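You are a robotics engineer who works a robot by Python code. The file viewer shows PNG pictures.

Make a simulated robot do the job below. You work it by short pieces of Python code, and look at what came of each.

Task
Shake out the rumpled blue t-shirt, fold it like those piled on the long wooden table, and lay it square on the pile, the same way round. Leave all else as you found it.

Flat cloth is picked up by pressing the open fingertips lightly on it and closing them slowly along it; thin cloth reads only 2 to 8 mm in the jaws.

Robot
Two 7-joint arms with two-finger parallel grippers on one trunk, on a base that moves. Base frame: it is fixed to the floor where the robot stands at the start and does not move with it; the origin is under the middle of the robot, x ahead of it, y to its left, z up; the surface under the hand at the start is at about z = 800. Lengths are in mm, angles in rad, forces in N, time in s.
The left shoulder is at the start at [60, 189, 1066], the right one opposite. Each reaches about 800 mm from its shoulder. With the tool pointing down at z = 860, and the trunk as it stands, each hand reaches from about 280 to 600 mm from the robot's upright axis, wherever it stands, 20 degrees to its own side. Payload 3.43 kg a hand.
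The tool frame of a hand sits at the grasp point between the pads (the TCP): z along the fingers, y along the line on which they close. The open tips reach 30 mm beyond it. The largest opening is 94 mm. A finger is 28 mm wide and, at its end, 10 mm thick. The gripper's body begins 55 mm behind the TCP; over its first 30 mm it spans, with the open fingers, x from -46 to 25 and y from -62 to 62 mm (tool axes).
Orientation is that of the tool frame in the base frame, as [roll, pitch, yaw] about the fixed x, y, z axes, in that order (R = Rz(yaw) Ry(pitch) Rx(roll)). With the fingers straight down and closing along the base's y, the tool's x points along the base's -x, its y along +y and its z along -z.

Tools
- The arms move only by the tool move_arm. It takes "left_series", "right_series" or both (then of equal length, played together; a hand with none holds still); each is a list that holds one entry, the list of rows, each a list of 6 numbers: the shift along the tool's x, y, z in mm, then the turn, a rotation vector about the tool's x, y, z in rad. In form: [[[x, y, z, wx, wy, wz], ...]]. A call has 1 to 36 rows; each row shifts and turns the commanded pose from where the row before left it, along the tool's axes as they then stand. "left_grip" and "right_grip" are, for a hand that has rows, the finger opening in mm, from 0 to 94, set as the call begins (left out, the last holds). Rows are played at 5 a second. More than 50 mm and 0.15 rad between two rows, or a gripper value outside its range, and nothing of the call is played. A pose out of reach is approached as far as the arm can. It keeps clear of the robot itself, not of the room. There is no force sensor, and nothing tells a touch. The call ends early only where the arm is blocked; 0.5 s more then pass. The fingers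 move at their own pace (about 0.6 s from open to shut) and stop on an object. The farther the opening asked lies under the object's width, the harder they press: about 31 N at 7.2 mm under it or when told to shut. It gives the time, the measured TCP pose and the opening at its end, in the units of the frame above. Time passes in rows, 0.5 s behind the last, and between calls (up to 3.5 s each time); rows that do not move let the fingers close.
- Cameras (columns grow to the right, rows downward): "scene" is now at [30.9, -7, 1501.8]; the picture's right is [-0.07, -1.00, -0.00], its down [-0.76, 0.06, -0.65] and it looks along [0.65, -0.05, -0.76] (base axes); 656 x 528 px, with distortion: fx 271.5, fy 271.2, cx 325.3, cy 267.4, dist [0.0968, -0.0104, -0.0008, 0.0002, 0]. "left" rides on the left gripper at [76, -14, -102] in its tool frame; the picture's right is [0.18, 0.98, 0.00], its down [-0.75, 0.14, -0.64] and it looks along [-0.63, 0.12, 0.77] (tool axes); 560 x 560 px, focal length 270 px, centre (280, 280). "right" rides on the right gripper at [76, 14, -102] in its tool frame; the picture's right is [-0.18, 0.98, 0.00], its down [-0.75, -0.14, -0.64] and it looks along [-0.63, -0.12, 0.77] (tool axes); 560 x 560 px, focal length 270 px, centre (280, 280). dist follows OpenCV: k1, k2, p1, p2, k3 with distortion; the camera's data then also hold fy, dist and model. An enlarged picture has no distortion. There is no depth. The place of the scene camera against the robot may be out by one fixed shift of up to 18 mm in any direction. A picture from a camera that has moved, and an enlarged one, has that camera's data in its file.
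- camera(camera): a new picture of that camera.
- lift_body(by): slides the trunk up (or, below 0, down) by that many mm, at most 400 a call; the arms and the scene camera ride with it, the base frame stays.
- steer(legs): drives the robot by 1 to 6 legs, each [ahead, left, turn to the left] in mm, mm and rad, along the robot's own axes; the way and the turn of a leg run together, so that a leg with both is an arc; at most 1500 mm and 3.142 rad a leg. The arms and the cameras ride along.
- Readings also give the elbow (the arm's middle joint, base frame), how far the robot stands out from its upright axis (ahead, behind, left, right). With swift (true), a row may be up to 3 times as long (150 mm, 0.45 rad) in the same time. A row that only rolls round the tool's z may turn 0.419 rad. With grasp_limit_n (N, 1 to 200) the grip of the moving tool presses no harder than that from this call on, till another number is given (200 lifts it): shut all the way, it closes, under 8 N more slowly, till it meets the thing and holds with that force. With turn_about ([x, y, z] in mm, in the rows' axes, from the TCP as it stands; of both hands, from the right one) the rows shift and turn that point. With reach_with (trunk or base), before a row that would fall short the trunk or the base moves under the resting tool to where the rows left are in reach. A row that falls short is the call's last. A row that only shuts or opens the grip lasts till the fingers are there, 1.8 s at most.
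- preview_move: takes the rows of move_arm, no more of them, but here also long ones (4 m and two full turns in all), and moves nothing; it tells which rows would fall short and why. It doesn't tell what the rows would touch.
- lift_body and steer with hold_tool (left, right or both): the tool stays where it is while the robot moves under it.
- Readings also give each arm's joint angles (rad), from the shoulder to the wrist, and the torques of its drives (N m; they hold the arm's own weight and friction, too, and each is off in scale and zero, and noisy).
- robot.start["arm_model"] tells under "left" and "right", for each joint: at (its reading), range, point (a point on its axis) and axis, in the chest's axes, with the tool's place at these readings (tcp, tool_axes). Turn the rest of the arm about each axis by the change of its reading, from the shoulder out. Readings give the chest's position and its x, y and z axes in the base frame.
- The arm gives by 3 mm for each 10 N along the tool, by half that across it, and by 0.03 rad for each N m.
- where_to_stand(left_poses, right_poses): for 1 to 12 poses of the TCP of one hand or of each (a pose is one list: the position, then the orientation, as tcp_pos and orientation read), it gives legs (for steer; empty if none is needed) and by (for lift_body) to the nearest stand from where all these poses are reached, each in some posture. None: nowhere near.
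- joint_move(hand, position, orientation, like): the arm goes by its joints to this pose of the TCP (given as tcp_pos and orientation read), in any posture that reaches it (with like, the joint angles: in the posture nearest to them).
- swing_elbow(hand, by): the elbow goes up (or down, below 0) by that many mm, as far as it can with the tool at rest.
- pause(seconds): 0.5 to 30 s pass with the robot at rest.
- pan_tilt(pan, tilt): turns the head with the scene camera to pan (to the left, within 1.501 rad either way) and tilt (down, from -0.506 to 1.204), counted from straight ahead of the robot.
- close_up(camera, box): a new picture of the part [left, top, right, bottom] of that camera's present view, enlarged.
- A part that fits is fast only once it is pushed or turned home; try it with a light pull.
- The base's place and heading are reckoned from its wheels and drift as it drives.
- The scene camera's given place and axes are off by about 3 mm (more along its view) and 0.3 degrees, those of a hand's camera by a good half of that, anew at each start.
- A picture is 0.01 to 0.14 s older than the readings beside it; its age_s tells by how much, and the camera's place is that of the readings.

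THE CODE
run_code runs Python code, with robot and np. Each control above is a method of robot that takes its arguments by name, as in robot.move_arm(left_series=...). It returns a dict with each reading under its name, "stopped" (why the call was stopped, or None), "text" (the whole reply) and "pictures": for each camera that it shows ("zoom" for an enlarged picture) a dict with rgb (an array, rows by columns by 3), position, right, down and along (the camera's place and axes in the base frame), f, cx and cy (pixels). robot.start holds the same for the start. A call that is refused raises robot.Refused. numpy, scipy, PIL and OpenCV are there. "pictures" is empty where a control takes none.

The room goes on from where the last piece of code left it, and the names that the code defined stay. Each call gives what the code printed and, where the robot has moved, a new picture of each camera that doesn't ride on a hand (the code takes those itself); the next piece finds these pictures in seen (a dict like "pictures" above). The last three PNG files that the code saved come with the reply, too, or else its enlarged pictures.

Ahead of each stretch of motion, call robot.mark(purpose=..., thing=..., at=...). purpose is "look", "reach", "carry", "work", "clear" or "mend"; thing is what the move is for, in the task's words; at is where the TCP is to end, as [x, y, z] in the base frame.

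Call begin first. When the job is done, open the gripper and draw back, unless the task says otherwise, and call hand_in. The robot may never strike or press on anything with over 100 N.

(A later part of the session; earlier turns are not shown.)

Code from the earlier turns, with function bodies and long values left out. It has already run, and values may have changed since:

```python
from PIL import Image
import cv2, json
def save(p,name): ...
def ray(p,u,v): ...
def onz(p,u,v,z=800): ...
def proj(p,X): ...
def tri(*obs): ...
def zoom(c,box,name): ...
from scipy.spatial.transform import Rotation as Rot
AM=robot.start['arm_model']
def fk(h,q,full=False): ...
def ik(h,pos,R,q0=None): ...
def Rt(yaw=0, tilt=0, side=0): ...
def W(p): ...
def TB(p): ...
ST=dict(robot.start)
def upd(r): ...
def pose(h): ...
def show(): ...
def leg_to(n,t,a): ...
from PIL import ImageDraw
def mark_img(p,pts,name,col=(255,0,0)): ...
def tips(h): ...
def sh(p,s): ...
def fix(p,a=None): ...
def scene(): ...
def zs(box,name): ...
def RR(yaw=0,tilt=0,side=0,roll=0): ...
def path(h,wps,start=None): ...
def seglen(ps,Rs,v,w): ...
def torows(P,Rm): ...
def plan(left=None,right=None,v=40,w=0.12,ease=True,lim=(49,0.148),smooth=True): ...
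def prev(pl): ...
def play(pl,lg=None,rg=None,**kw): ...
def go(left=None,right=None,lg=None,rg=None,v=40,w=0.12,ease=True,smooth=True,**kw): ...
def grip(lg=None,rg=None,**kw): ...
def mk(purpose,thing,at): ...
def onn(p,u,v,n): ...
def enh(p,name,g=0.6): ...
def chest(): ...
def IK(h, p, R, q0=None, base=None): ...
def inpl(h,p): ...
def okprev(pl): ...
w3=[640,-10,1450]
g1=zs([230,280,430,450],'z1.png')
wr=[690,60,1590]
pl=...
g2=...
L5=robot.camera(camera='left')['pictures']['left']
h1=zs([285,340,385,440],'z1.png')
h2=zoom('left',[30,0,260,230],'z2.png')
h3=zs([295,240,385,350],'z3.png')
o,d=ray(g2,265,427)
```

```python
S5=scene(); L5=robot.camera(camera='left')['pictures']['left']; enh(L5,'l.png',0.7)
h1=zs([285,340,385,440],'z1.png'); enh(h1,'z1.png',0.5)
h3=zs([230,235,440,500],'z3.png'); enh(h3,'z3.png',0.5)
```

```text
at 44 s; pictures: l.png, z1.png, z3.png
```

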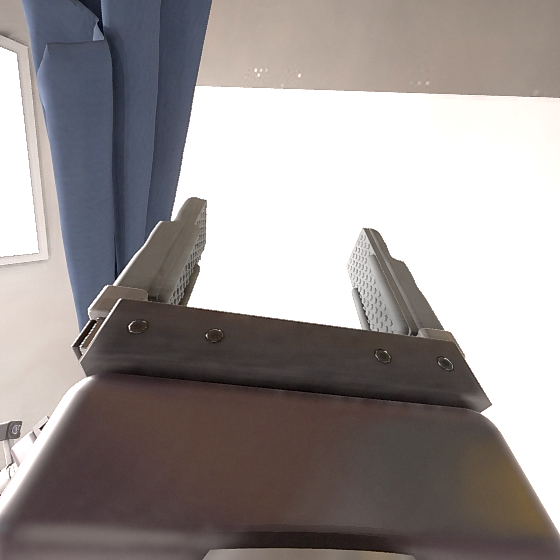

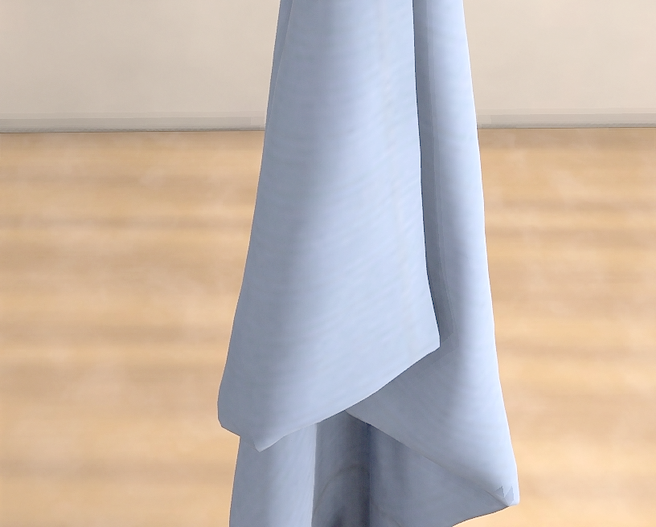

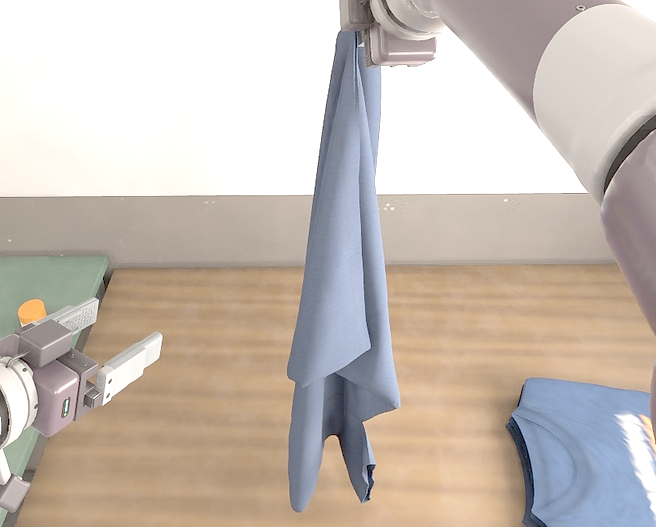

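```python
h2=zoom('left',[15,0,165,150],'z2.png'); enh(h2,'z2.png',0.5)
h1=zs([285,340,385,440],'z1.png'); enh(h1,'z1.png',0.5)
for uv in[(438,346),(258,450),(219,420),(512,505)]:
    o,d=ray(h1,*uv); print(uv)
    for s in range(700,900,40): print('  ',s,TB(o+d*s).round(),proj(h2,o+d*s).round())
```

```text
(438, 346)
   700 [ 607.   53. 1246.] [[-70. 558.]]
   740 [ 631.   50. 1215.] [[ 35. 437.]]
   780 [ 656.   46. 1183.] [[130. 328.]]
   820 [ 680.   42. 1152.] [[215. 230.]]
   860 [ 705.   38. 1121.] [[293. 140.]]
(258, 450)
   700 [ 578.  128. 1221.] [[-90. 415.]]
   740 [ 601.  128. 1189.] [[ 51. 252.]]
   780 [ 623.  129. 1156.] [[178. 106.]]
   820 [ 646.  129. 1123.] [[293. -27.]]
   860 [ 669.  130. 1090.] [[ 398. -147.]]
(219, 420)
   700 [ 586.  144. 1228.] [[ 28. 477.]]
   740 [ 610.  145. 1195.] [[167. 319.]]
   780 [ 633.  147. 1163.] [[291. 175.]]
   820 [ 656.  148. 1130.] [[404.  46.]]
   860 [ 679.  150. 1098.] [[506. -72.]]
(512, 505)
   700 [ 559.   27. 1216.] [[-507.  317.]]
   740 [ 581.   22. 1183.] [[-379.  169.]]
   780 [ 603.   17. 1150.] [[-264.   35.]]
   820 [ 624.   11. 1116.] [[-160.  -86.]]
   860 [ 646.    6. 1083.] [[ -65. -196.]]
at 44 s; pictures: z2.png, z1.png
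```

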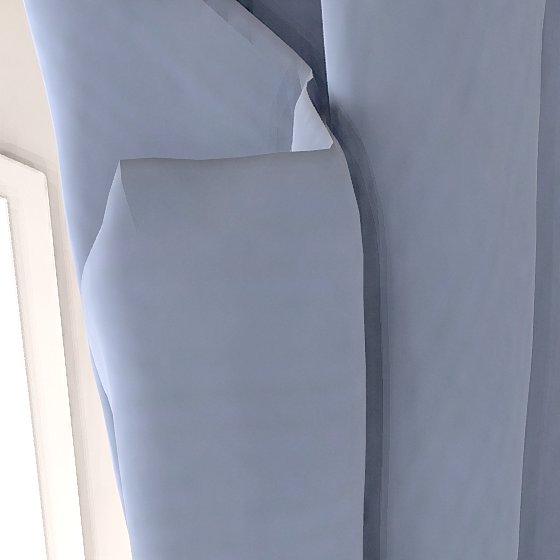

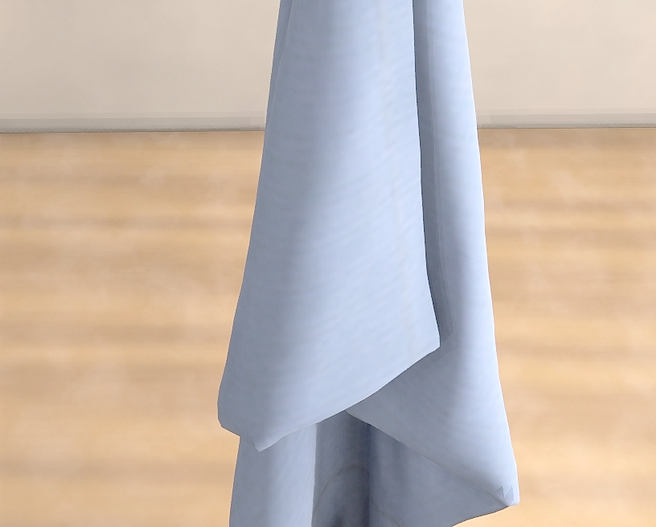

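```python
wr=[690,90,1625]
pl=plan(right=[(wr,RR(0.1,1.05,0,0.7))],v=30,w=0.13)
if okprev(pl):
    mk('work','turn the free hem corner toward the left hand',wr)
    play(pl); upd(robot.pause(seconds=3)); show()
    S6=scene(); L6=robot.camera(camera='left')['pictures']['left']; enh(L6,'l.png',0.7)
    h3=zs([230,215,440,480],'z3.png'); enh(h3,'z3.png',0.5)
```

```text
19 rows: every row is in reach
left [ 591.6  339.1 1271.3] z [ 0.82 -0.45 -0.36] y [0.48 0.88 0.  ] w 84.6 q [ 0.44 -0.2   0.92  1.95  1.98  0.96 -2.67]
right [ 687.3   89.6 1625.6] z [ 0.86  0.08 -0.5 ] y [0.24 0.8  0.55] w 7.3 q [-0.37  0.26 -0.17  1.22 -0.33  0.83  1.07]
base [133.5 133.2   0. ] 0.006 chest z 1314.5 t 51.7
at 52 s; pictures: scene, l.png, z3.png
```

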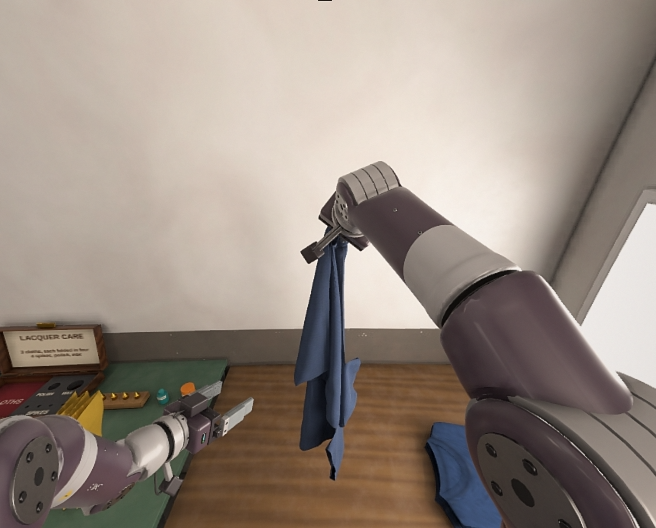

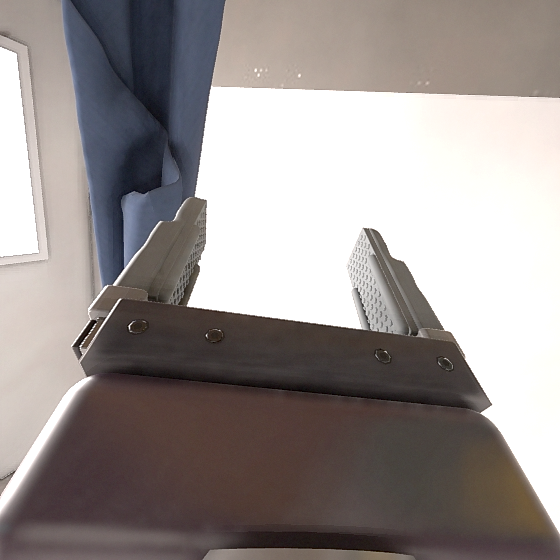

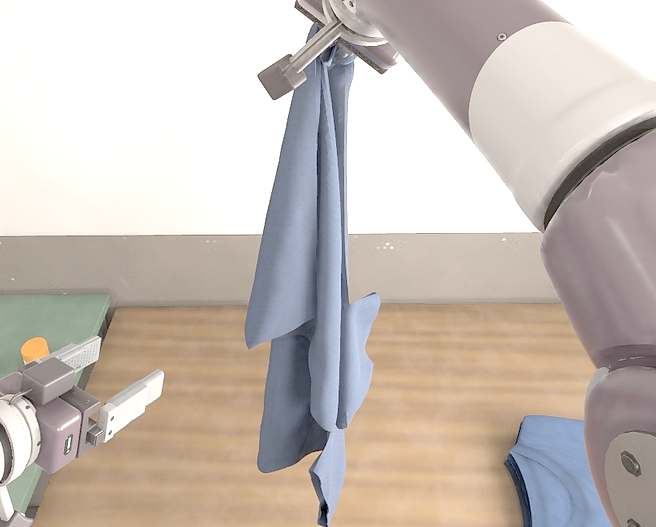

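```python
S6=scene(); L6=robot.camera(camera='left')['pictures']['left']
h1=zs([280,325,380,425],'z1.png'); enh(h1,'z1.png',0.5)
h2=zoom('left',[50,70,230,250],'z2.png'); enh(h2,'z2.png',0.5)
enh(robot.camera(camera='right')['pictures']['right'],'r.png',0.6)
```

```text
at 52 s; pictures: z1.png, z2.png, r.png
```

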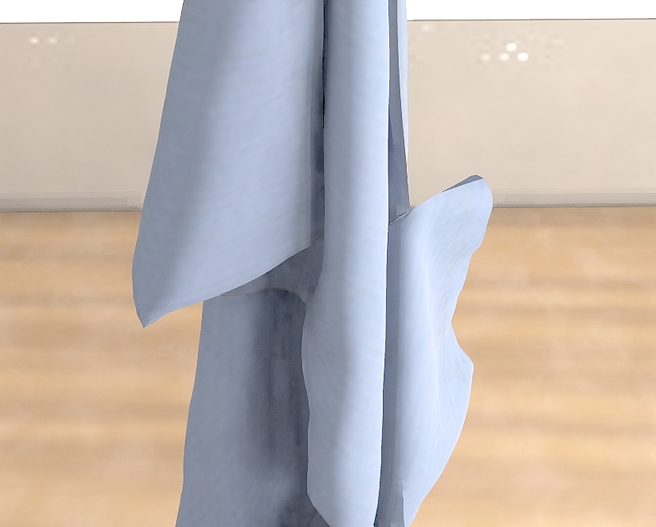

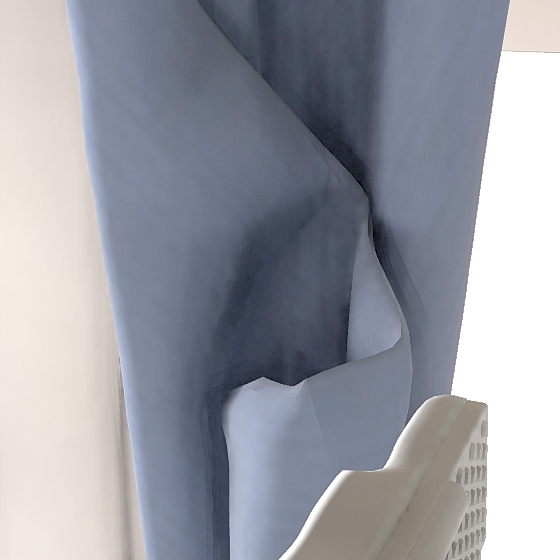

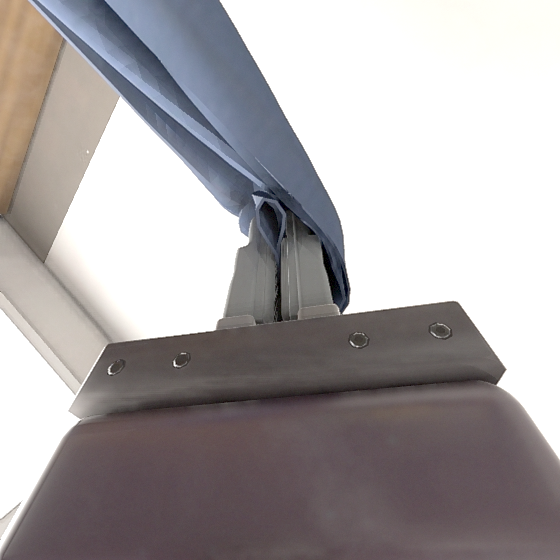

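```python
def epi(pa,uvs,pb,name,s0,s1,step=10,lab=50,g=0.5):
    enh(pb,name,g); im=Image.open(name).convert('RGB'); dr=ImageDraw.Draw(im)
    for k,uv in enumerate(uvs):
        o,d=ray(pa,*uv)
        for s in range(s0,s1,step):
            u,v=proj(pb,o+d*s)[0]; dr.ellipse([u-1,v-1,u+1,v+1],fill=(255,0,0))
            if s%lab==0: dr.text((u+3,v-4),f'{k}:{s}',fill=(255,255,0))
    im.save(name)
epi(h1,[(310,243),(145,327),(222,295),(303,300)],h2,'z2.png',650,900)
for nm,o in [('a',[(h1,310,243),(h2,225,392)]),('b',[(h1,145,327),(h2,303,383)]),('c',[(h1,145,327),(h2,262,378)]),('d',[(h1,222,295),(h2,402,340)]),('e',[(h1,290,290),(h2,368,200)])]:
    X,e=tri(*o); print(nm,TB(X).round(),e)
```

```text
a [ 678.  117. 1272.] [1.4, 1.4]
b [ 644.  191. 1258.] [0.0, 0.0]
c [ 638.  188. 1261.] [3.8, 3.8]
d [ 691.  166. 1239.] [10.7, 10.7]
e [ 720.  129. 1200.] [2.3, 2.3]
at 52 s; pictures: z2.png
```

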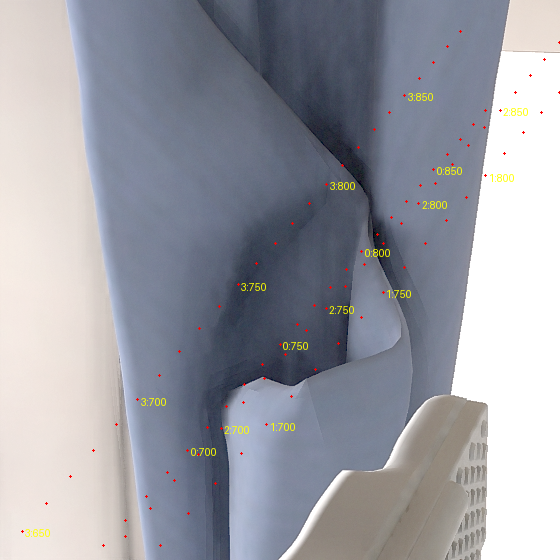

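```python
def IKs(h,p,R,base=None,n=30):
    rg=np.array(AM[h]['range']); rs=np.random.RandomState(0); out=[]
    for i in range(n):
        q0=rg[:,0]+rs.rand(7)*(rg[:,1]-rg[:,0]); q0[:4]=[0,0.8,0.5,1.0]
        q,e=IK(h,p,R,q0,base)
        if e<1.5 and not any(np.abs(q[4:]-o[4:]).max()<0.8 for o in out): out.append(q)
    return out
for pitch in(0.8,1.0,1.15):
    R_=RR(-1.1,np.pi/2+pitch,0,np.pi); d_=TB(R_[:,2])
    for back in(0,80):
        p_=np.array([669,143,1274.])-back*d_
        print(pitch,back,p_.round(),[q.round(2) for q in IKs('left',p_,R_,n=14)])
print(ST['left_joint angles'])
```

```text
0.8 0 [ 669.  143. 1274.] [array([-0.13,  0.74,  1.32,  0.47, -0.67, -1.94, -2.6 ])]
0.8 80 [ 644.  193. 1217.] [array([-0.01,  0.89,  1.47,  0.19, -0.75, -2.01, -2.57])]
1.0 0 [ 669.  143. 1274.] [array([-0.19,  0.94,  1.29,  0.2 , -0.49, -2.01, -2.54])]
1.0 80 [ 649.  182. 1207.] []
1.15 0 [ 669.  143. 1274.] []
1.15 80 [ 654.  172. 1201.] []
[0.435, -0.204, 0.915, 1.946, 1.976, 0.96, -2.669]
at 52 s; pictures: none, as the robot has not moved
```

```python
Rg=RR(-1.1,np.pi/2+0.85,0,np.pi)
pre=np.array([640,205,1195.])
qs=IKs('left',pre,Rg,n=10); print(qs)
q0=np.array(ST['left_joint angles']); c,C=chest()
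for s in np.linspace(0,1,11):
    p_,R_,pts=fk('left',q0+(qs[0]-q0)*s,True); print(round(s,1),TB(c+C@p_).round(),TB(C@R_[:,2]).round(2),TB(c+C@pts[5]).round())
```

```text
[]
Traceback (most recent call last):
  File "code39", line 7, in <module>
    p_,R_,pts=fk('left',q0+(qs[0]-q0)*s,True); print(round(s,1),TB(c+C@p_).round(),TB(C@R_[:,2]).round(2),TB(c+C@pts[5]).round())
                            ~~^^^
IndexError: list index out of range
at 52 s; pictures: none, as the robot has not moved
```

```python
for pitch in(0.6,0.7,0.8):
    Rg=RR(-1.1,np.pi/2+pitch,0,np.pi); pre=np.array([640,205,1205.])
    qs=IKs('left',pre,Rg,n=10); print(pitch,qs)
Rg=RR(-1.1,np.pi/2+0.7,0,np.pi); qs=IKs('left',pre,Rg,n=10)
for s in np.linspace(0,1,11):
    p_,R_,pts=fk('left',q0+(qs[0]-q0)*s,True); print(round(s,1),TB(c+C@p_).round(),TB(C@R_[:,2]).round(2),TB(c+C@pts[5]).round())
```

```text
0.6 [array([ 0.085,  0.738,  1.456,  0.457, -0.961, -1.931, -2.655])]
0.7 [array([ 0.055,  0.835,  1.432,  0.37 , -0.881, -1.999, -2.633])]
0.8 [array([ 0.022,  0.954,  1.504,  0.084, -0.768, -2.007, -2.545])]
0.0 [ 589.  339. 1272.] [ 0.82 -0.45 -0.36] [ 421.  431. 1345.]
0.1 [ 584.  353. 1191.] [ 0.64 -0.39 -0.66] [ 453.  434. 1326.]
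0.2 [ 582.  393. 1130.] [ 0.49 -0.2  -0.85] [ 482.  433. 1304.]
0.3 [ 598.  446. 1096.] [ 0.44  0.08 -0.89] [ 508.  430. 1279.]
0.4 [ 638.  489. 1090.] [ 0.52  0.32 -0.79] [ 531.  423. 1252.]
0.5 [ 692.  505. 1107.] [ 0.7   0.44 -0.56] [ 549.  414. 1222.]
0.6 [ 744.  481. 1137.] [ 0.88  0.38 -0.27] [ 562.  402. 1192.]
0.7 [ 774.  420. 1169.] [0.99 0.15 0.04] [ 571.  389. 1161.]
0.8 [ 767.  339. 1194.] [ 0.93 -0.18  0.31] [ 575.  375. 1131.]
0.9 [ 719.  260. 1206.] [ 0.71 -0.49  0.51] [ 574.  360. 1101.]
1.0 [ 640.  205. 1205.] [ 0.35 -0.68  0.64] [ 569.  345. 1073.]
at 52 s; pictures: none, as the robot has not moved
```

```python
def jmove(h,p,R,like=None):
    kw={} if like is None else dict(like=[float(x) for x in like])
    return upd(robot.joint_move(hand=h,position=W(p).tolist(),orientation=Rot.from_matrix(R).as_euler('xyz').tolist(),**kw))
Rg=RR(-1.1,np.pi/2+0.65,0,np.pi)
mk('reach','second hem corner of the blue t-shirt',pre)
r=jmove('left',pre,Rg,qs[0]); show()
L7=robot.camera(camera='left')['pictures']['left']; enh(L7,'l.png',0.6)
h1=zs([280,325,380,425],'z1.png'); enh(h1,'z1.png',0.5)
```

```text
Traceback (most recent call last):
  File "code41", line 7, in <module>
    r=jmove('left',pre,Rg,qs[0]); show()
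  File "code41", line 4, in jmove
    return upd(robot.joint_move(hand=h,position=W(p).tolist(),orientation=Rot.from_matrix(R).as_euler('xyz').tolist(),**kw))
               ~~~~~~~~~~~~~~~~^^^^^^^^^^^^^^^^^^^^^^^^^^^^^^^^^^^^^^^^^^^^^^^^^^^^^^^^^^^^^^^^^^^^^^^^^^^^^^^^^^^^^^^^^^^^
Refused: it found no way there; nothing moved
at 52 s; pictures: scene
```

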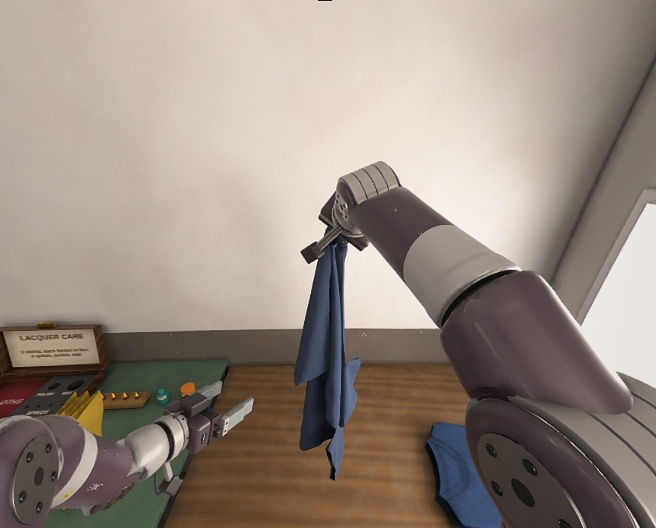

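```python
def prevlong(pl):
    # thin the rows out to at most 36 for the preview
    out={}
    for h in pl:
        p,R=pose(h); Ps=[p];Rs=[R]
        for r_ in pl[h]:
            p=p+R@np.array(r_[:3]); R=R@Rot.from_rotvec(r_[3:]).as_matrix(); Ps.append(p);Rs.append(R)
        n=len(pl[h]); idx=np.unique(np.round(np.linspace(0,n,min(n,36)+1)).astype(int))
        out[h+'_series']=[torows([Ps[i] for i in idx],[Rs[i] for i in idx])]
    r=robot.preview_move(**out); print(n,'rows:',r['text']); return 'every row is in reach' in r['text'] and 'short' not in r['text']
for rl in(np.pi,0):
  for pit in(0.6,0.85):
    wps=[([570,335,1210],RR(-0.1,0.4,0,rl*0.35)),([625,318,1170],RR(-0.01,1.15,0,rl*0.65)),([640,205,1205],RR(-1.1,np.pi/2+min(pit,0.65),0,rl*0.999)),([669,143,1274],RR(-1.1,np.pi/2+pit,0,rl*0.999))]
    print(rl,pit); prevlong(plan(left=wps,v=42,w=0.135))
```

```text
3.141592653589793 0.6
33 rows: every row is in reach
3.141592653589793 0.85
33 rows: every row is in reach
0 0.6
27 rows: left hand would fall short: row 11, 12, 13, 18, 19, 20, 21, 22, 23, 24 (row 11: joint 2, 5 at its end (1 is at the shoulder); short by 8.0 mm and 0.07 rad; another posture of the arm reaches the last pose; with reach_with the robot looks for a place from which the rows are in reach)
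0 0.85
27 rows: left hand would fall short: row 10, 12, 13, 18, 19, 20, 21, 22, 23, 24, 25, 27 (row 10: joint 2 at its end (1 is at the shoulder); short by 13.0 mm and 0.105 rad; another posture of the arm reaches the last pose; with reach_with the robot looks for a place from which the rows are in reach)
at 52 s; pictures: scene
```

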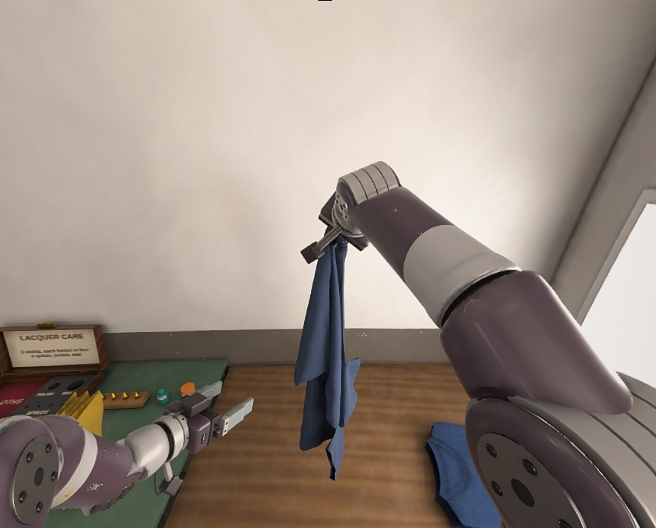

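```python
rl=np.pi
wps=[([570,335,1210],RR(-0.1,0.4,0,rl*0.35)),([625,318,1170],RR(-0.01,1.15,0,rl*0.65)),([645,195,1200],RR(-1.1,np.pi/2+0.68,0,rl*0.999))]
pl=plan(left=wps,v=42,w=0.14)
if okprev(pl):
    mk('reach','second hem corner of the blue t-shirt',wps[-1][0])
    play(pl,lg=50); show()
    L7=robot.camera(camera='left')['pictures']['left']; enh(L7,'l.png',0.6)
    h1=zs([280,325,380,425],'z1.png'); enh(h1,'z1.png',0.5)
```

```text
30 rows: every row is in reach
left [ 642.8  193.7 1201.4] z [ 0.36 -0.69  0.63] y [-0.89 -0.45  0.  ] w 49.8 q [ 0.03  0.82  1.44  0.37 -0.87 -1.97 -2.64]
right [ 688.7   87.1 1626.4] z [ 0.86  0.09 -0.5 ] y [0.24 0.79 0.56] w 7.3 q [-0.37  0.26 -0.19  1.22 -0.32  0.84  1.06]
base [133.5 133.2   0. ] 0.006 chest z 1313.5 t 58.9
at 59 s; pictures: scene, l.png, z1.png
```

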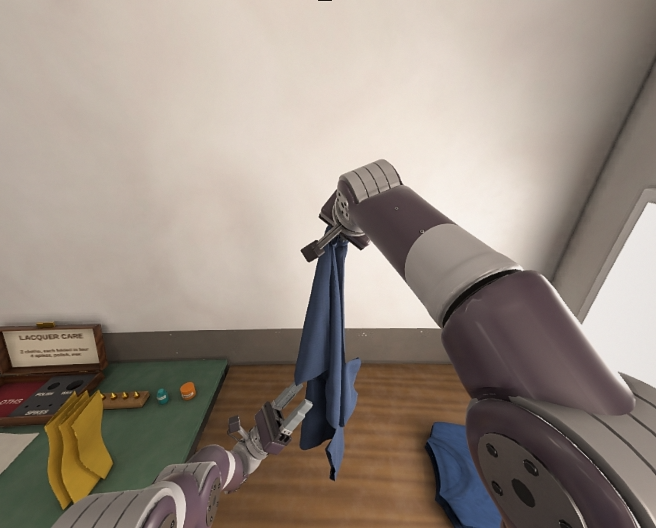

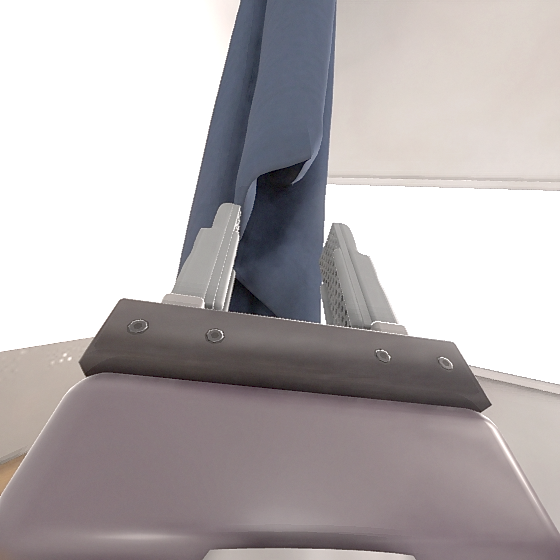

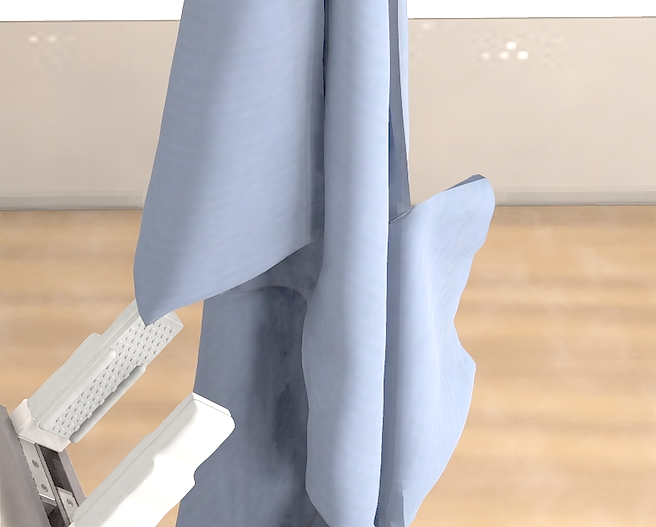

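```python
h1=zs([280,325,380,425],'z1.png')
h4=zoom('left',[215,120,345,250],'z2.png')
epi(h1,[(312,241),(147,326),(222,292),(275,267)],h4,'z2.png',650,850,5,25,0.45)
```

```text
at 59 s; pictures: z1.png, z2.png
```

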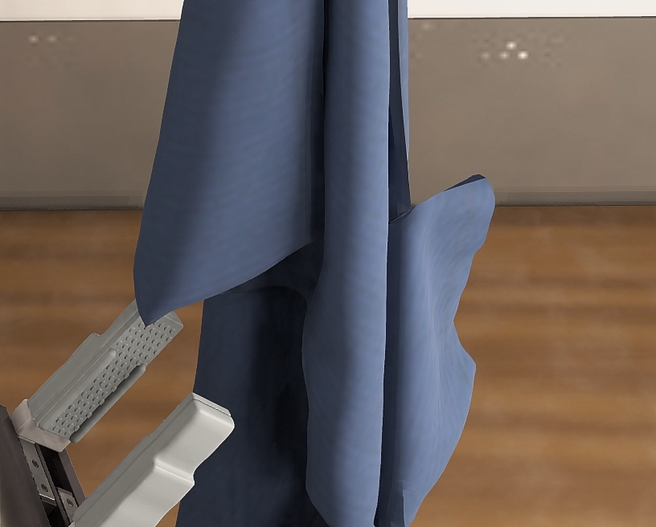

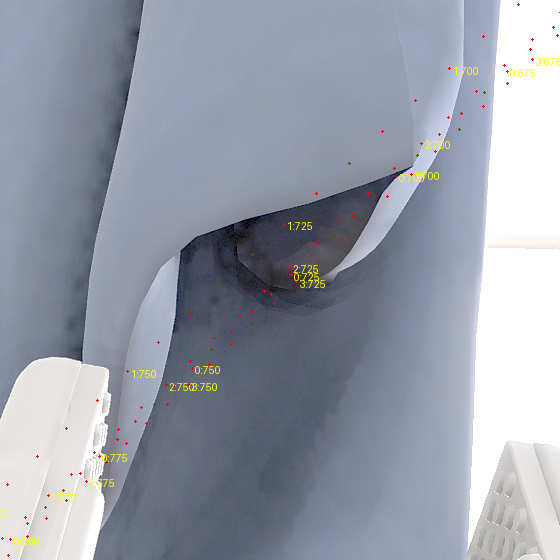

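```python
def enh2(p,name,lo=1,hi=97,g=0.6,blur=0):
    im=np.asarray(p['rgb']).astype(np.float32)
    if blur: im=cv2.GaussianBlur(im,(0,0),blur)
    a_,b_=np.percentile(im,[lo,hi]); Image.fromarray((np.clip((im-a_)/(b_-a_),0,1)**g*255).astype(np.uint8)).save(name)
h5=zoom('left',[240,135,330,225],'z2.png'); enh2(h5,'z2.png',0.1,85,0.6,1)
h6=zs([300,345,345,395],'z1.png'); enh2(h6,'z1.png',0.5,97,0.8,0.7)
```

```text
at 59 s; pictures: z2.png, z1.png
```

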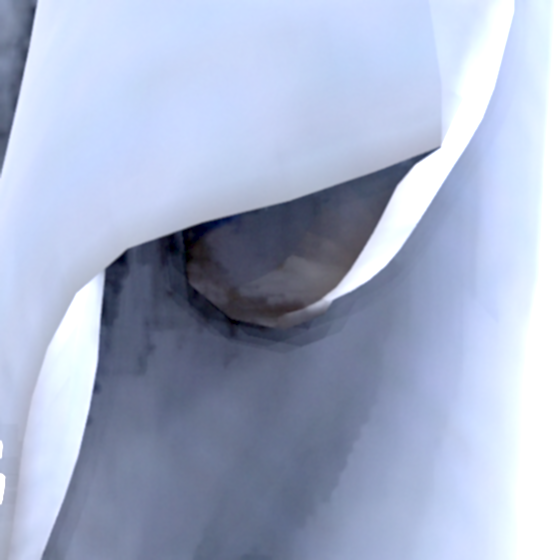

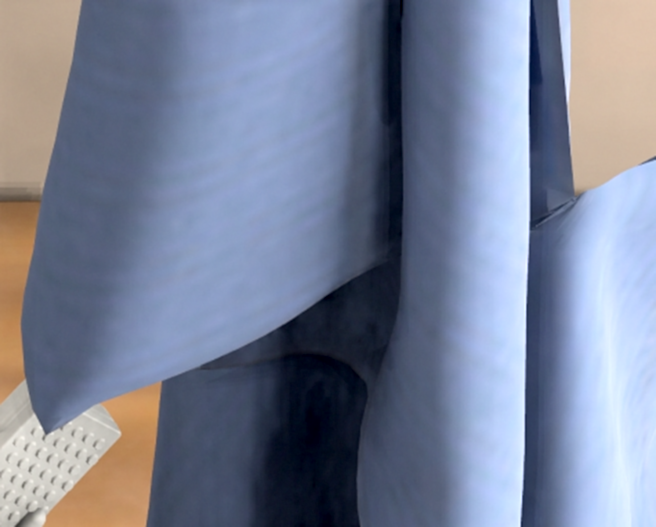

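```python
wr=[720,85,1690]
pl=plan(right=[([705,86,1665],RR(0.15,1.12,0,-0.7)),(wr,RR(0.2,1.2,0,-2.1))],v=30,w=0.14)
if okprev(pl):
    mk('mend','uncurl the free hem corner',wr)
    play(pl); show()
```

```text
22 rows: every row is in reach
left [ 642.3  193.8 1201.3] z [ 0.35 -0.69  0.63] y [-0.89 -0.45  0.  ] w 49.8 q [ 0.03  0.82  1.45  0.37 -0.87 -1.97 -2.64]
right [ 718.9   85.5 1689.9] z [ 0.92  0.18 -0.36] y [-0.2  -0.56 -0.81] w 7.4 q [-0.3   0.41 -0.22  0.91 -0.13  0.85 -1.98]
base [133.5 133.2   0. ] 0.006 chest z 1313.5 t 63.7
at 64 s; pictures: scene
```

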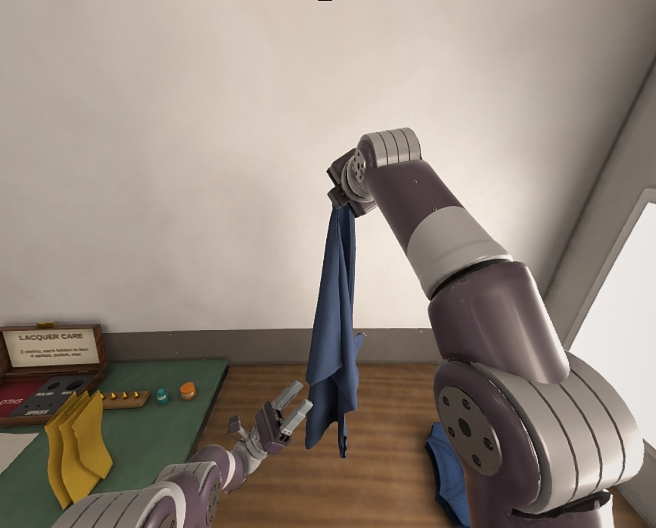

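```python
S8=scene(); L8=robot.camera(camera='left')['pictures']['left']; enh(L8,'l.png',0.6)
h1=zs([280,315,380,415],'z1.png'); enh(h1,'z1.png',0.5)
h4=zoom('left',[180,100,360,280],'z2.png'); enh(h4,'z2.png',0.45)
```

```text
at 67 s; pictures: l.png, z1.png, z2.png
```

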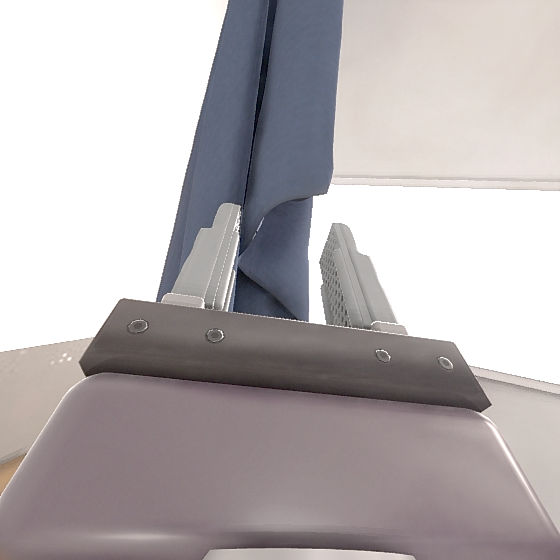

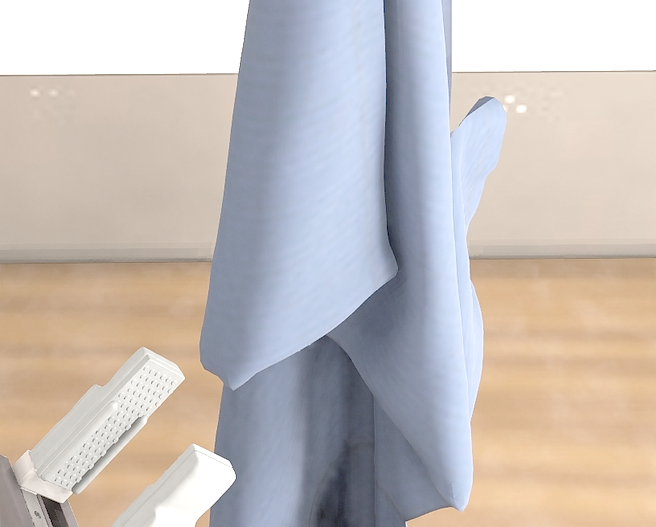

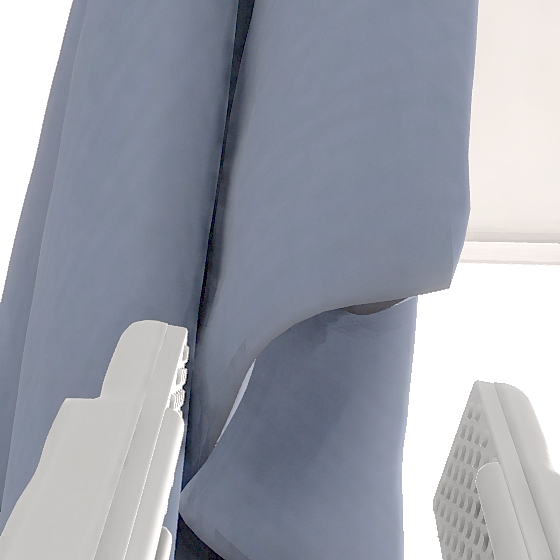

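```python
h1=zs([280,315,380,415],'z1.png'); enh(h1,'z1.png',0.5)
h5=zoom('left',[250,165,340,255],'z2.png')
epi(h1,[(397,273),(233,389),(325,335),(370,292),(462,510),(370,400)],h5,'z2.png',680,860,5,25,0.45)
enh2(h5,'z3.png',0.1,70,0.6,1)
for k,uv in enumerate([(397,273),(233,389),(325,335),(370,292),(462,510),(370,400)]):
    o,d=ray(h1,*uv); print(k,[TB(o+d*s).round().tolist() for s in(700,725,750,775,800)])
```

```text
0 [[669.0, 79.0, 1296.0], [687.0, 78.0, 1278.0], [704.0, 76.0, 1260.0], [722.0, 75.0, 1242.0], [739.0, 74.0, 1224.0]]
1 [[635.0, 151.0, 1263.0], [651.0, 152.0, 1244.0], [667.0, 153.0, 1225.0], [683.0, 155.0, 1206.0], [699.0, 156.0, 1187.0]]
2 [[651.0, 111.0, 1277.0], [668.0, 111.0, 1259.0], [685.0, 111.0, 1240.0], [702.0, 110.0, 1222.0], [719.0, 110.0, 1203.0]]
3 [[664.0, 91.0, 1290.0], [681.0, 90.0, 1272.0], [699.0, 89.0, 1254.0], [716.0, 88.0, 1236.0], [733.0, 87.0, 1218.0]]
4 [[597.0, 54.0, 1236.0], [612.0, 52.0, 1216.0], [627.0, 49.0, 1196.0], [642.0, 47.0, 1176.0], [657.0, 45.0, 1157.0]]
5 [[632.0, 92.0, 1261.0], [648.0, 91.0, 1241.0], [664.0, 90.0, 1222.0], [680.0, 89.0, 1203.0], [696.0, 88.0, 1184.0]]
at 67 s; pictures: z1.png, z2.png, z3.png
```

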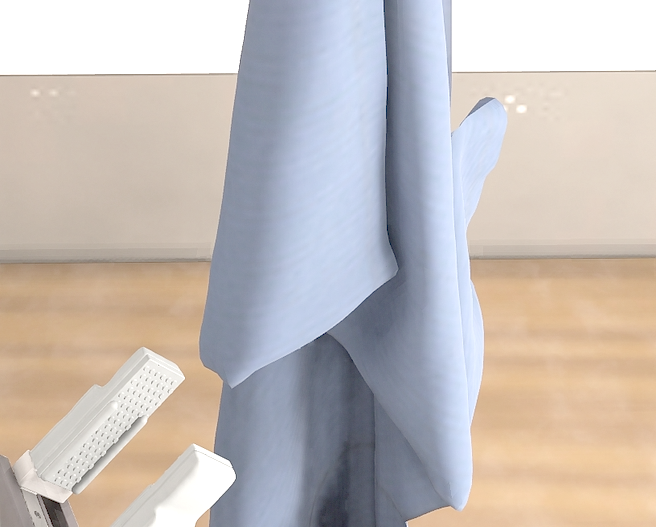

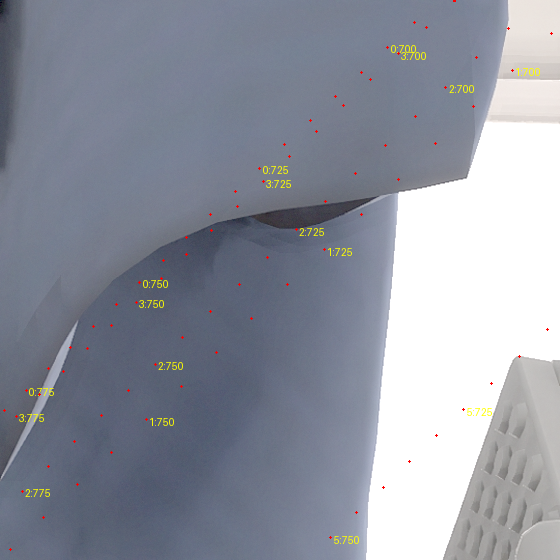

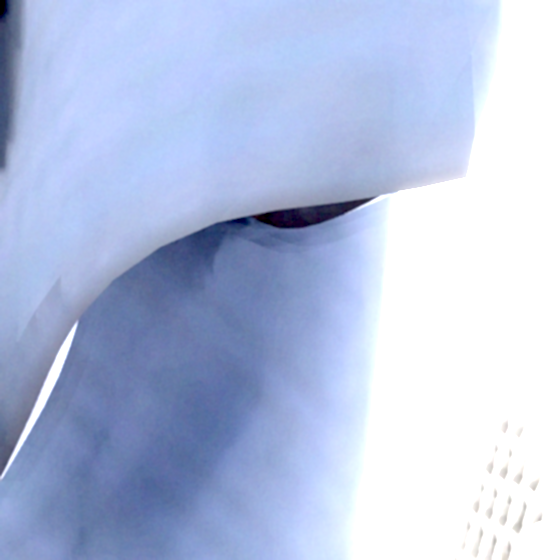

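```python
for pit in(1.05,0.95,0.85):
    pl=plan(left=[([657,128,1212],RR(-1.0,np.pi/2+pit-0.08,0,np.pi*0.999)),([665,117,1250],RR(-1.0,np.pi/2+pit,0,np.pi*0.999))],v=25)
    pl2=plan(left=[([657,128,1212],RR(-1.0,np.pi/2+pit-0.08,0,np.pi*0.999)),([665,117,1250],RR(-1.0,np.pi/2+pit,0,np.pi*0.999)),([669,111,1277],None)],v=25)
    if okprev(pl2): break
else: pl=None
print(pit)
if pl:
    mk('reach','second hem corner of the blue t-shirt',[669,111,1277])
    play(pl,lg=42); show()
    h4=zoom('left',[200,130,380,310],'z2.png'); enh(h4,'z2.png',0.45)
    h1=zs([280,315,380,415],'z1.png'); enh(h1,'z1.png',0.5)
```

```text
7 rows: every row is in reach
1.05
left [ 664.6  116.3 1247.5] z [ 0.27 -0.42  0.87] y [-0.85 -0.53  0.  ] w 41.6 q [-0.29  1.08  1.25  0.1  -0.37 -2.   -2.65]
right [ 720.5   85.6 1689.9] z [ 0.92  0.18 -0.36] y [-0.21 -0.55 -0.81] w 7.1 q [-0.3   0.4  -0.22  0.92 -0.13  0.84 -1.97]
base [133.5 133.2   0. ] 0.006 chest z 1315.2 t 69.3
at 70 s; pictures: scene, z2.png, z1.png
```

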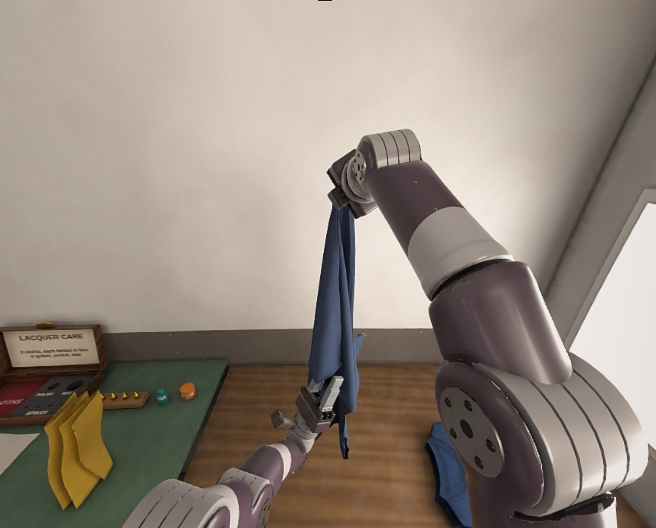

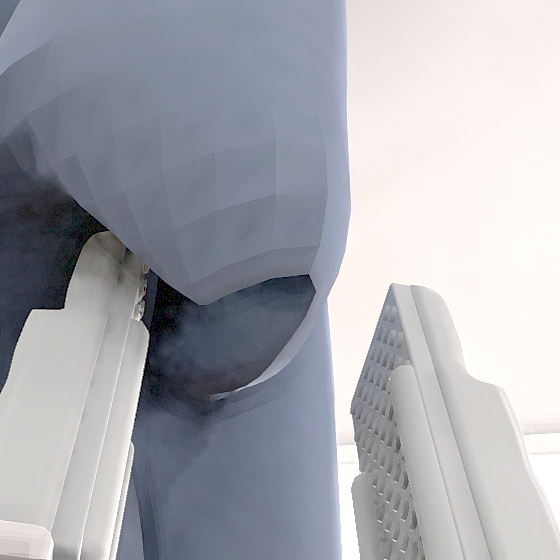

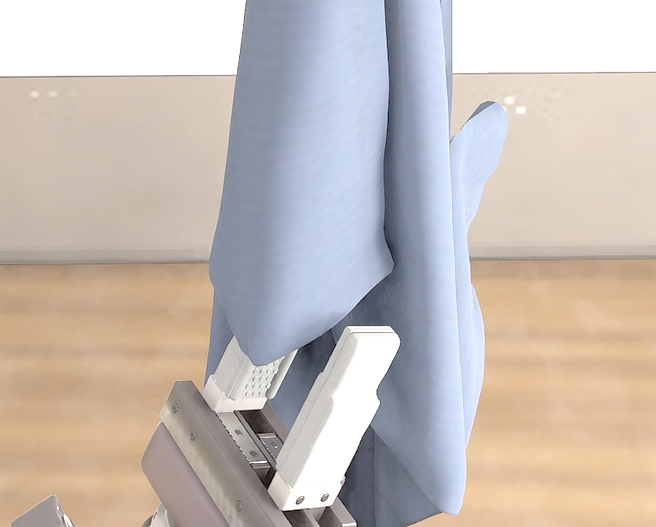

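```python
h1=zs([280,315,380,415],'z1.png')
h4=zoom('left',[235,205,325,295],'z2.png')
epi(h1,[(392,268),(370,292),(335,322)],h4,'z2.png',680,780,5,10,0.4)
for k,uv in enumerate([(392,268),(370,292),(335,322)]):
    o,d=ray(h1,*uv); print(k,[TB(o+d*s).round().tolist() for s in(710,720,730,740,750)])
```

```text
0 [[678.0, 80.0, 1291.0], [685.0, 80.0, 1284.0], [692.0, 79.0, 1277.0], [699.0, 79.0, 1270.0], [706.0, 78.0, 1263.0]]
1 [[671.0, 90.0, 1284.0], [678.0, 90.0, 1277.0], [685.0, 90.0, 1269.0], [692.0, 89.0, 1262.0], [699.0, 89.0, 1255.0]]
2 [[662.0, 106.0, 1275.0], [669.0, 106.0, 1268.0], [676.0, 106.0, 1260.0], [683.0, 106.0, 1253.0], [689.0, 106.0, 1246.0]]
at 70 s; pictures: z1.png, z2.png
```

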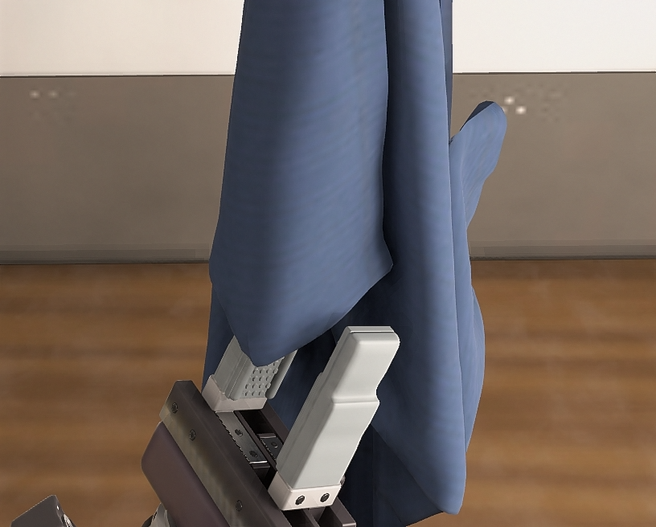

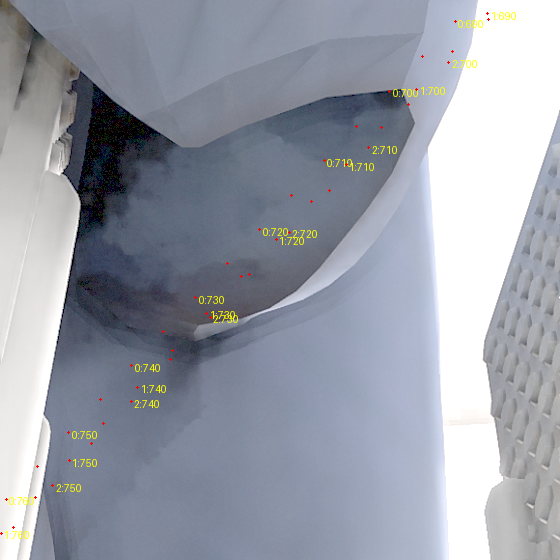

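```python
pl=plan(left=[([674,104,1281],None)],v=20)
if okprev(pl):
    play(pl); 
    h4=zoom('left',[200,160,380,340],'z2.png'); enh(h4,'z2.png',0.45)
    grip(lg=0); show()
    h5=zoom('left',[200,160,380,340],'z3.png'); enh(h5,'z3.png',0.45)
    h1=zs([280,315,380,415],'z1.png'); enh(h1,'z1.png',0.5)
```

```text
3 rows: every row is in reach
left [ 675.6  104.2 1283.2] z [ 0.27 -0.42  0.87] y [-0.84 -0.54  0.01] w 8.0 q [-0.3   0.96  1.24  0.21 -0.35 -1.97 -2.65]
right [ 720.5   85.8 1689.9] z [ 0.92  0.18 -0.36] y [-0.2  -0.55 -0.81] w 6.9 q [-0.3   0.4  -0.22  0.92 -0.13  0.84 -1.97]
base [133.5 133.2   0. ] 0.006 chest z 1314.9 t 72.4
at 73 s; pictures: scene, z2.png, z3.png, z1.png
```

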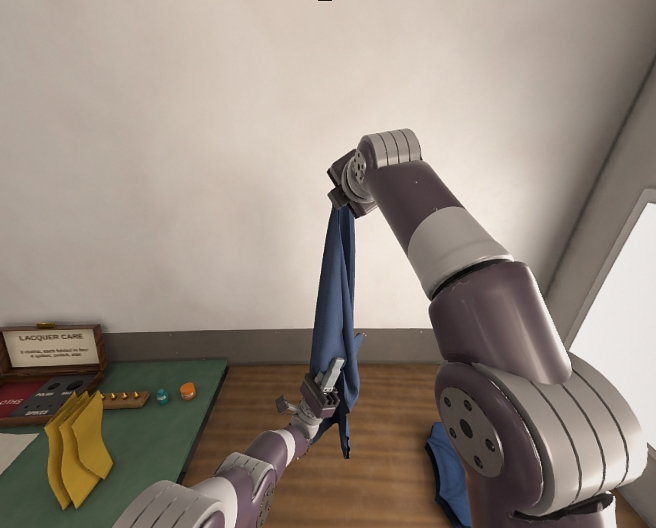

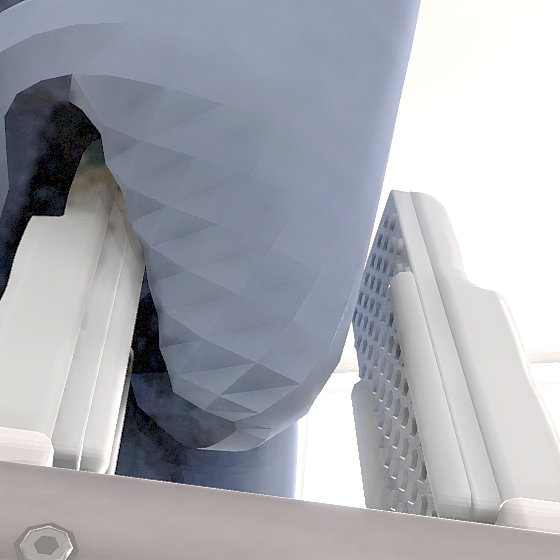

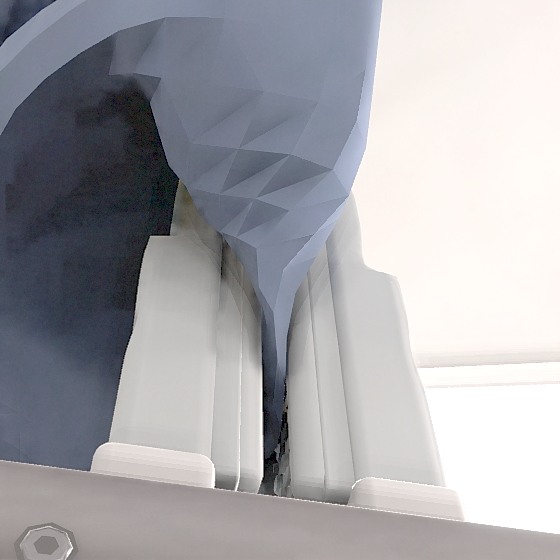

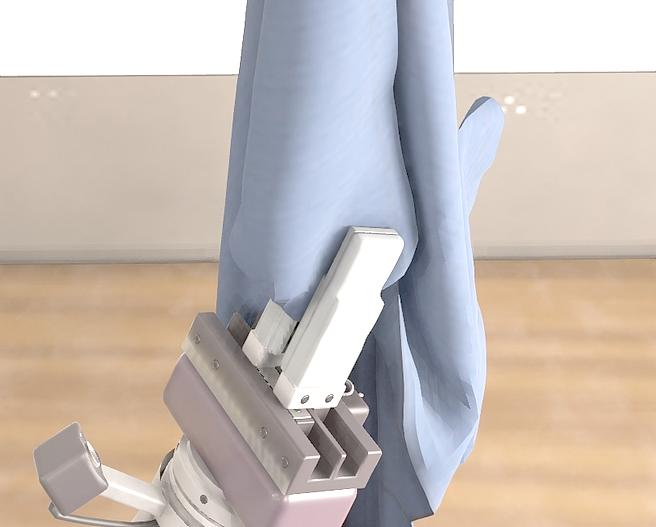

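```python
Lw=[([650,190,1335],RR(-0.7,2.2,0,2.6)),([660,295,1430],RR(-0.06,1.55,0,1.45)),([665,318,1495],RR(-0.01,1.05,0,0.6)),([665,330,1540],RR(-0.5,1.05,0,0.0))]
Rw=[([715,60,1665],RR(0.2,1.2,0,-2.0)),([690,0,1600],RR(0.12,1.1,0,-1.75)),([670,-35,1560],RR(0.05,1.0,0,-1.6)),([665,-45,1540],RR(0.03,0.95,0,-1.55))]
pl=plan(left=Lw,right=Rw,v=42,w=0.14)
if okprev(pl):
    mk('work','shake out the blue t-shirt',Lw[-1][0])
    play(pl); show()
    h1=zs([190,235,470,470],'z1.png'); enh(h1,'z1.png',0.6)
```

```text
25 rows: left hand would fall short: row 20, 21, 22, 23, 24, 25 (row 20: the arm can't take that pose from this posture; short by 9.0 mm and 0.122 rad; another posture of the arm reaches the last pose; with reach_with the robot looks for a place from which the rows are in reach)
at 74 s; pictures: scene
```

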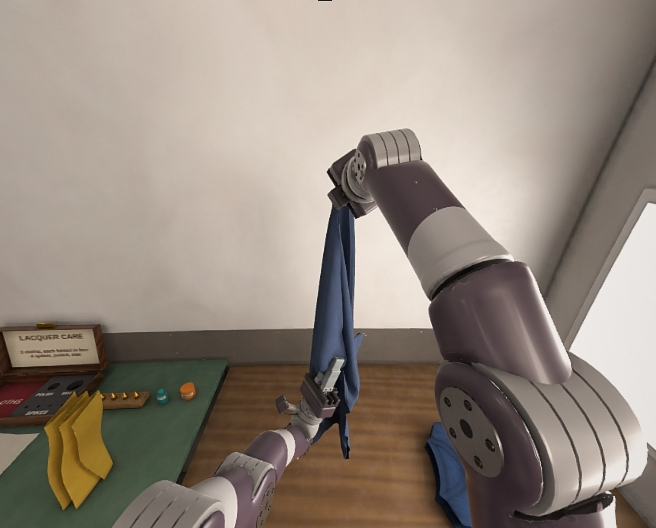

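```python
for y2,y3,t3,z3 in[(0.1,-0.1,0.95,1490),(0.05,-0.05,0.8,1470),(0.15,-0.2,0.9,1480),(0.0,0.0,0.7,1460)]:
    Lw=[([650,190,1335],RR(-0.65,2.2,0,2.6)),([660,295,1420],RR(-0.057+y2,1.55,0,1.45)),([665,318,z3],RR(-0.01+y3,t3,0,0.6)),([665,330,1540],RR(-0.5,1.0,0,0.0))]
    pl=plan(left=Lw,right=Rw,v=42,w=0.14)
    if okprev(pl):
        mk('work','shake out the blue t-shirt',Lw[-1][0])
        play(pl); show()
        h1=zs([190,235,470,470],'z1.png'); enh(h1,'z1.png',0.6)
        break
```

```text
25 rows: left hand would fall short: row 19, 20, 21 (row 19: the arm can't take that pose from this posture; short by 7.0 mm and 0.087 rad; another posture of the arm reaches the last pose; with reach_with the robot looks for a place from which the rows are in reach)
26 rows: left hand would fall short: row 19, 20, 21, 22, 23, 24, 25, 26 (row 19: the arm can't take that pose from this posture; short by 2.0 mm and 0.052 rad; another posture of the arm reaches the last pose; with reach_with the robot looks for a place from which the rows are in reach)
25 rows: every row is in reach
left [ 663.   329.5 1539.1] z [ 0.73 -0.41 -0.54] y [ 0.49  0.87 -0.  ] w 8.0 q [ 0.28  0.12 -0.09  1.6   0.87  0.9  -1.14]
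right [ 664.3  -45.4 1541. ] z [ 0.81  0.02 -0.59] y [-0.59  0.   -0.81] w 7.1 q [-0.02 -0.1   0.18  1.5   0.    0.61 -1.56]
base [133.5 133.2   0. ] 0.006 chest z 1317.0 t 79.6
at 80 s; pictures: scene, z1.png
```

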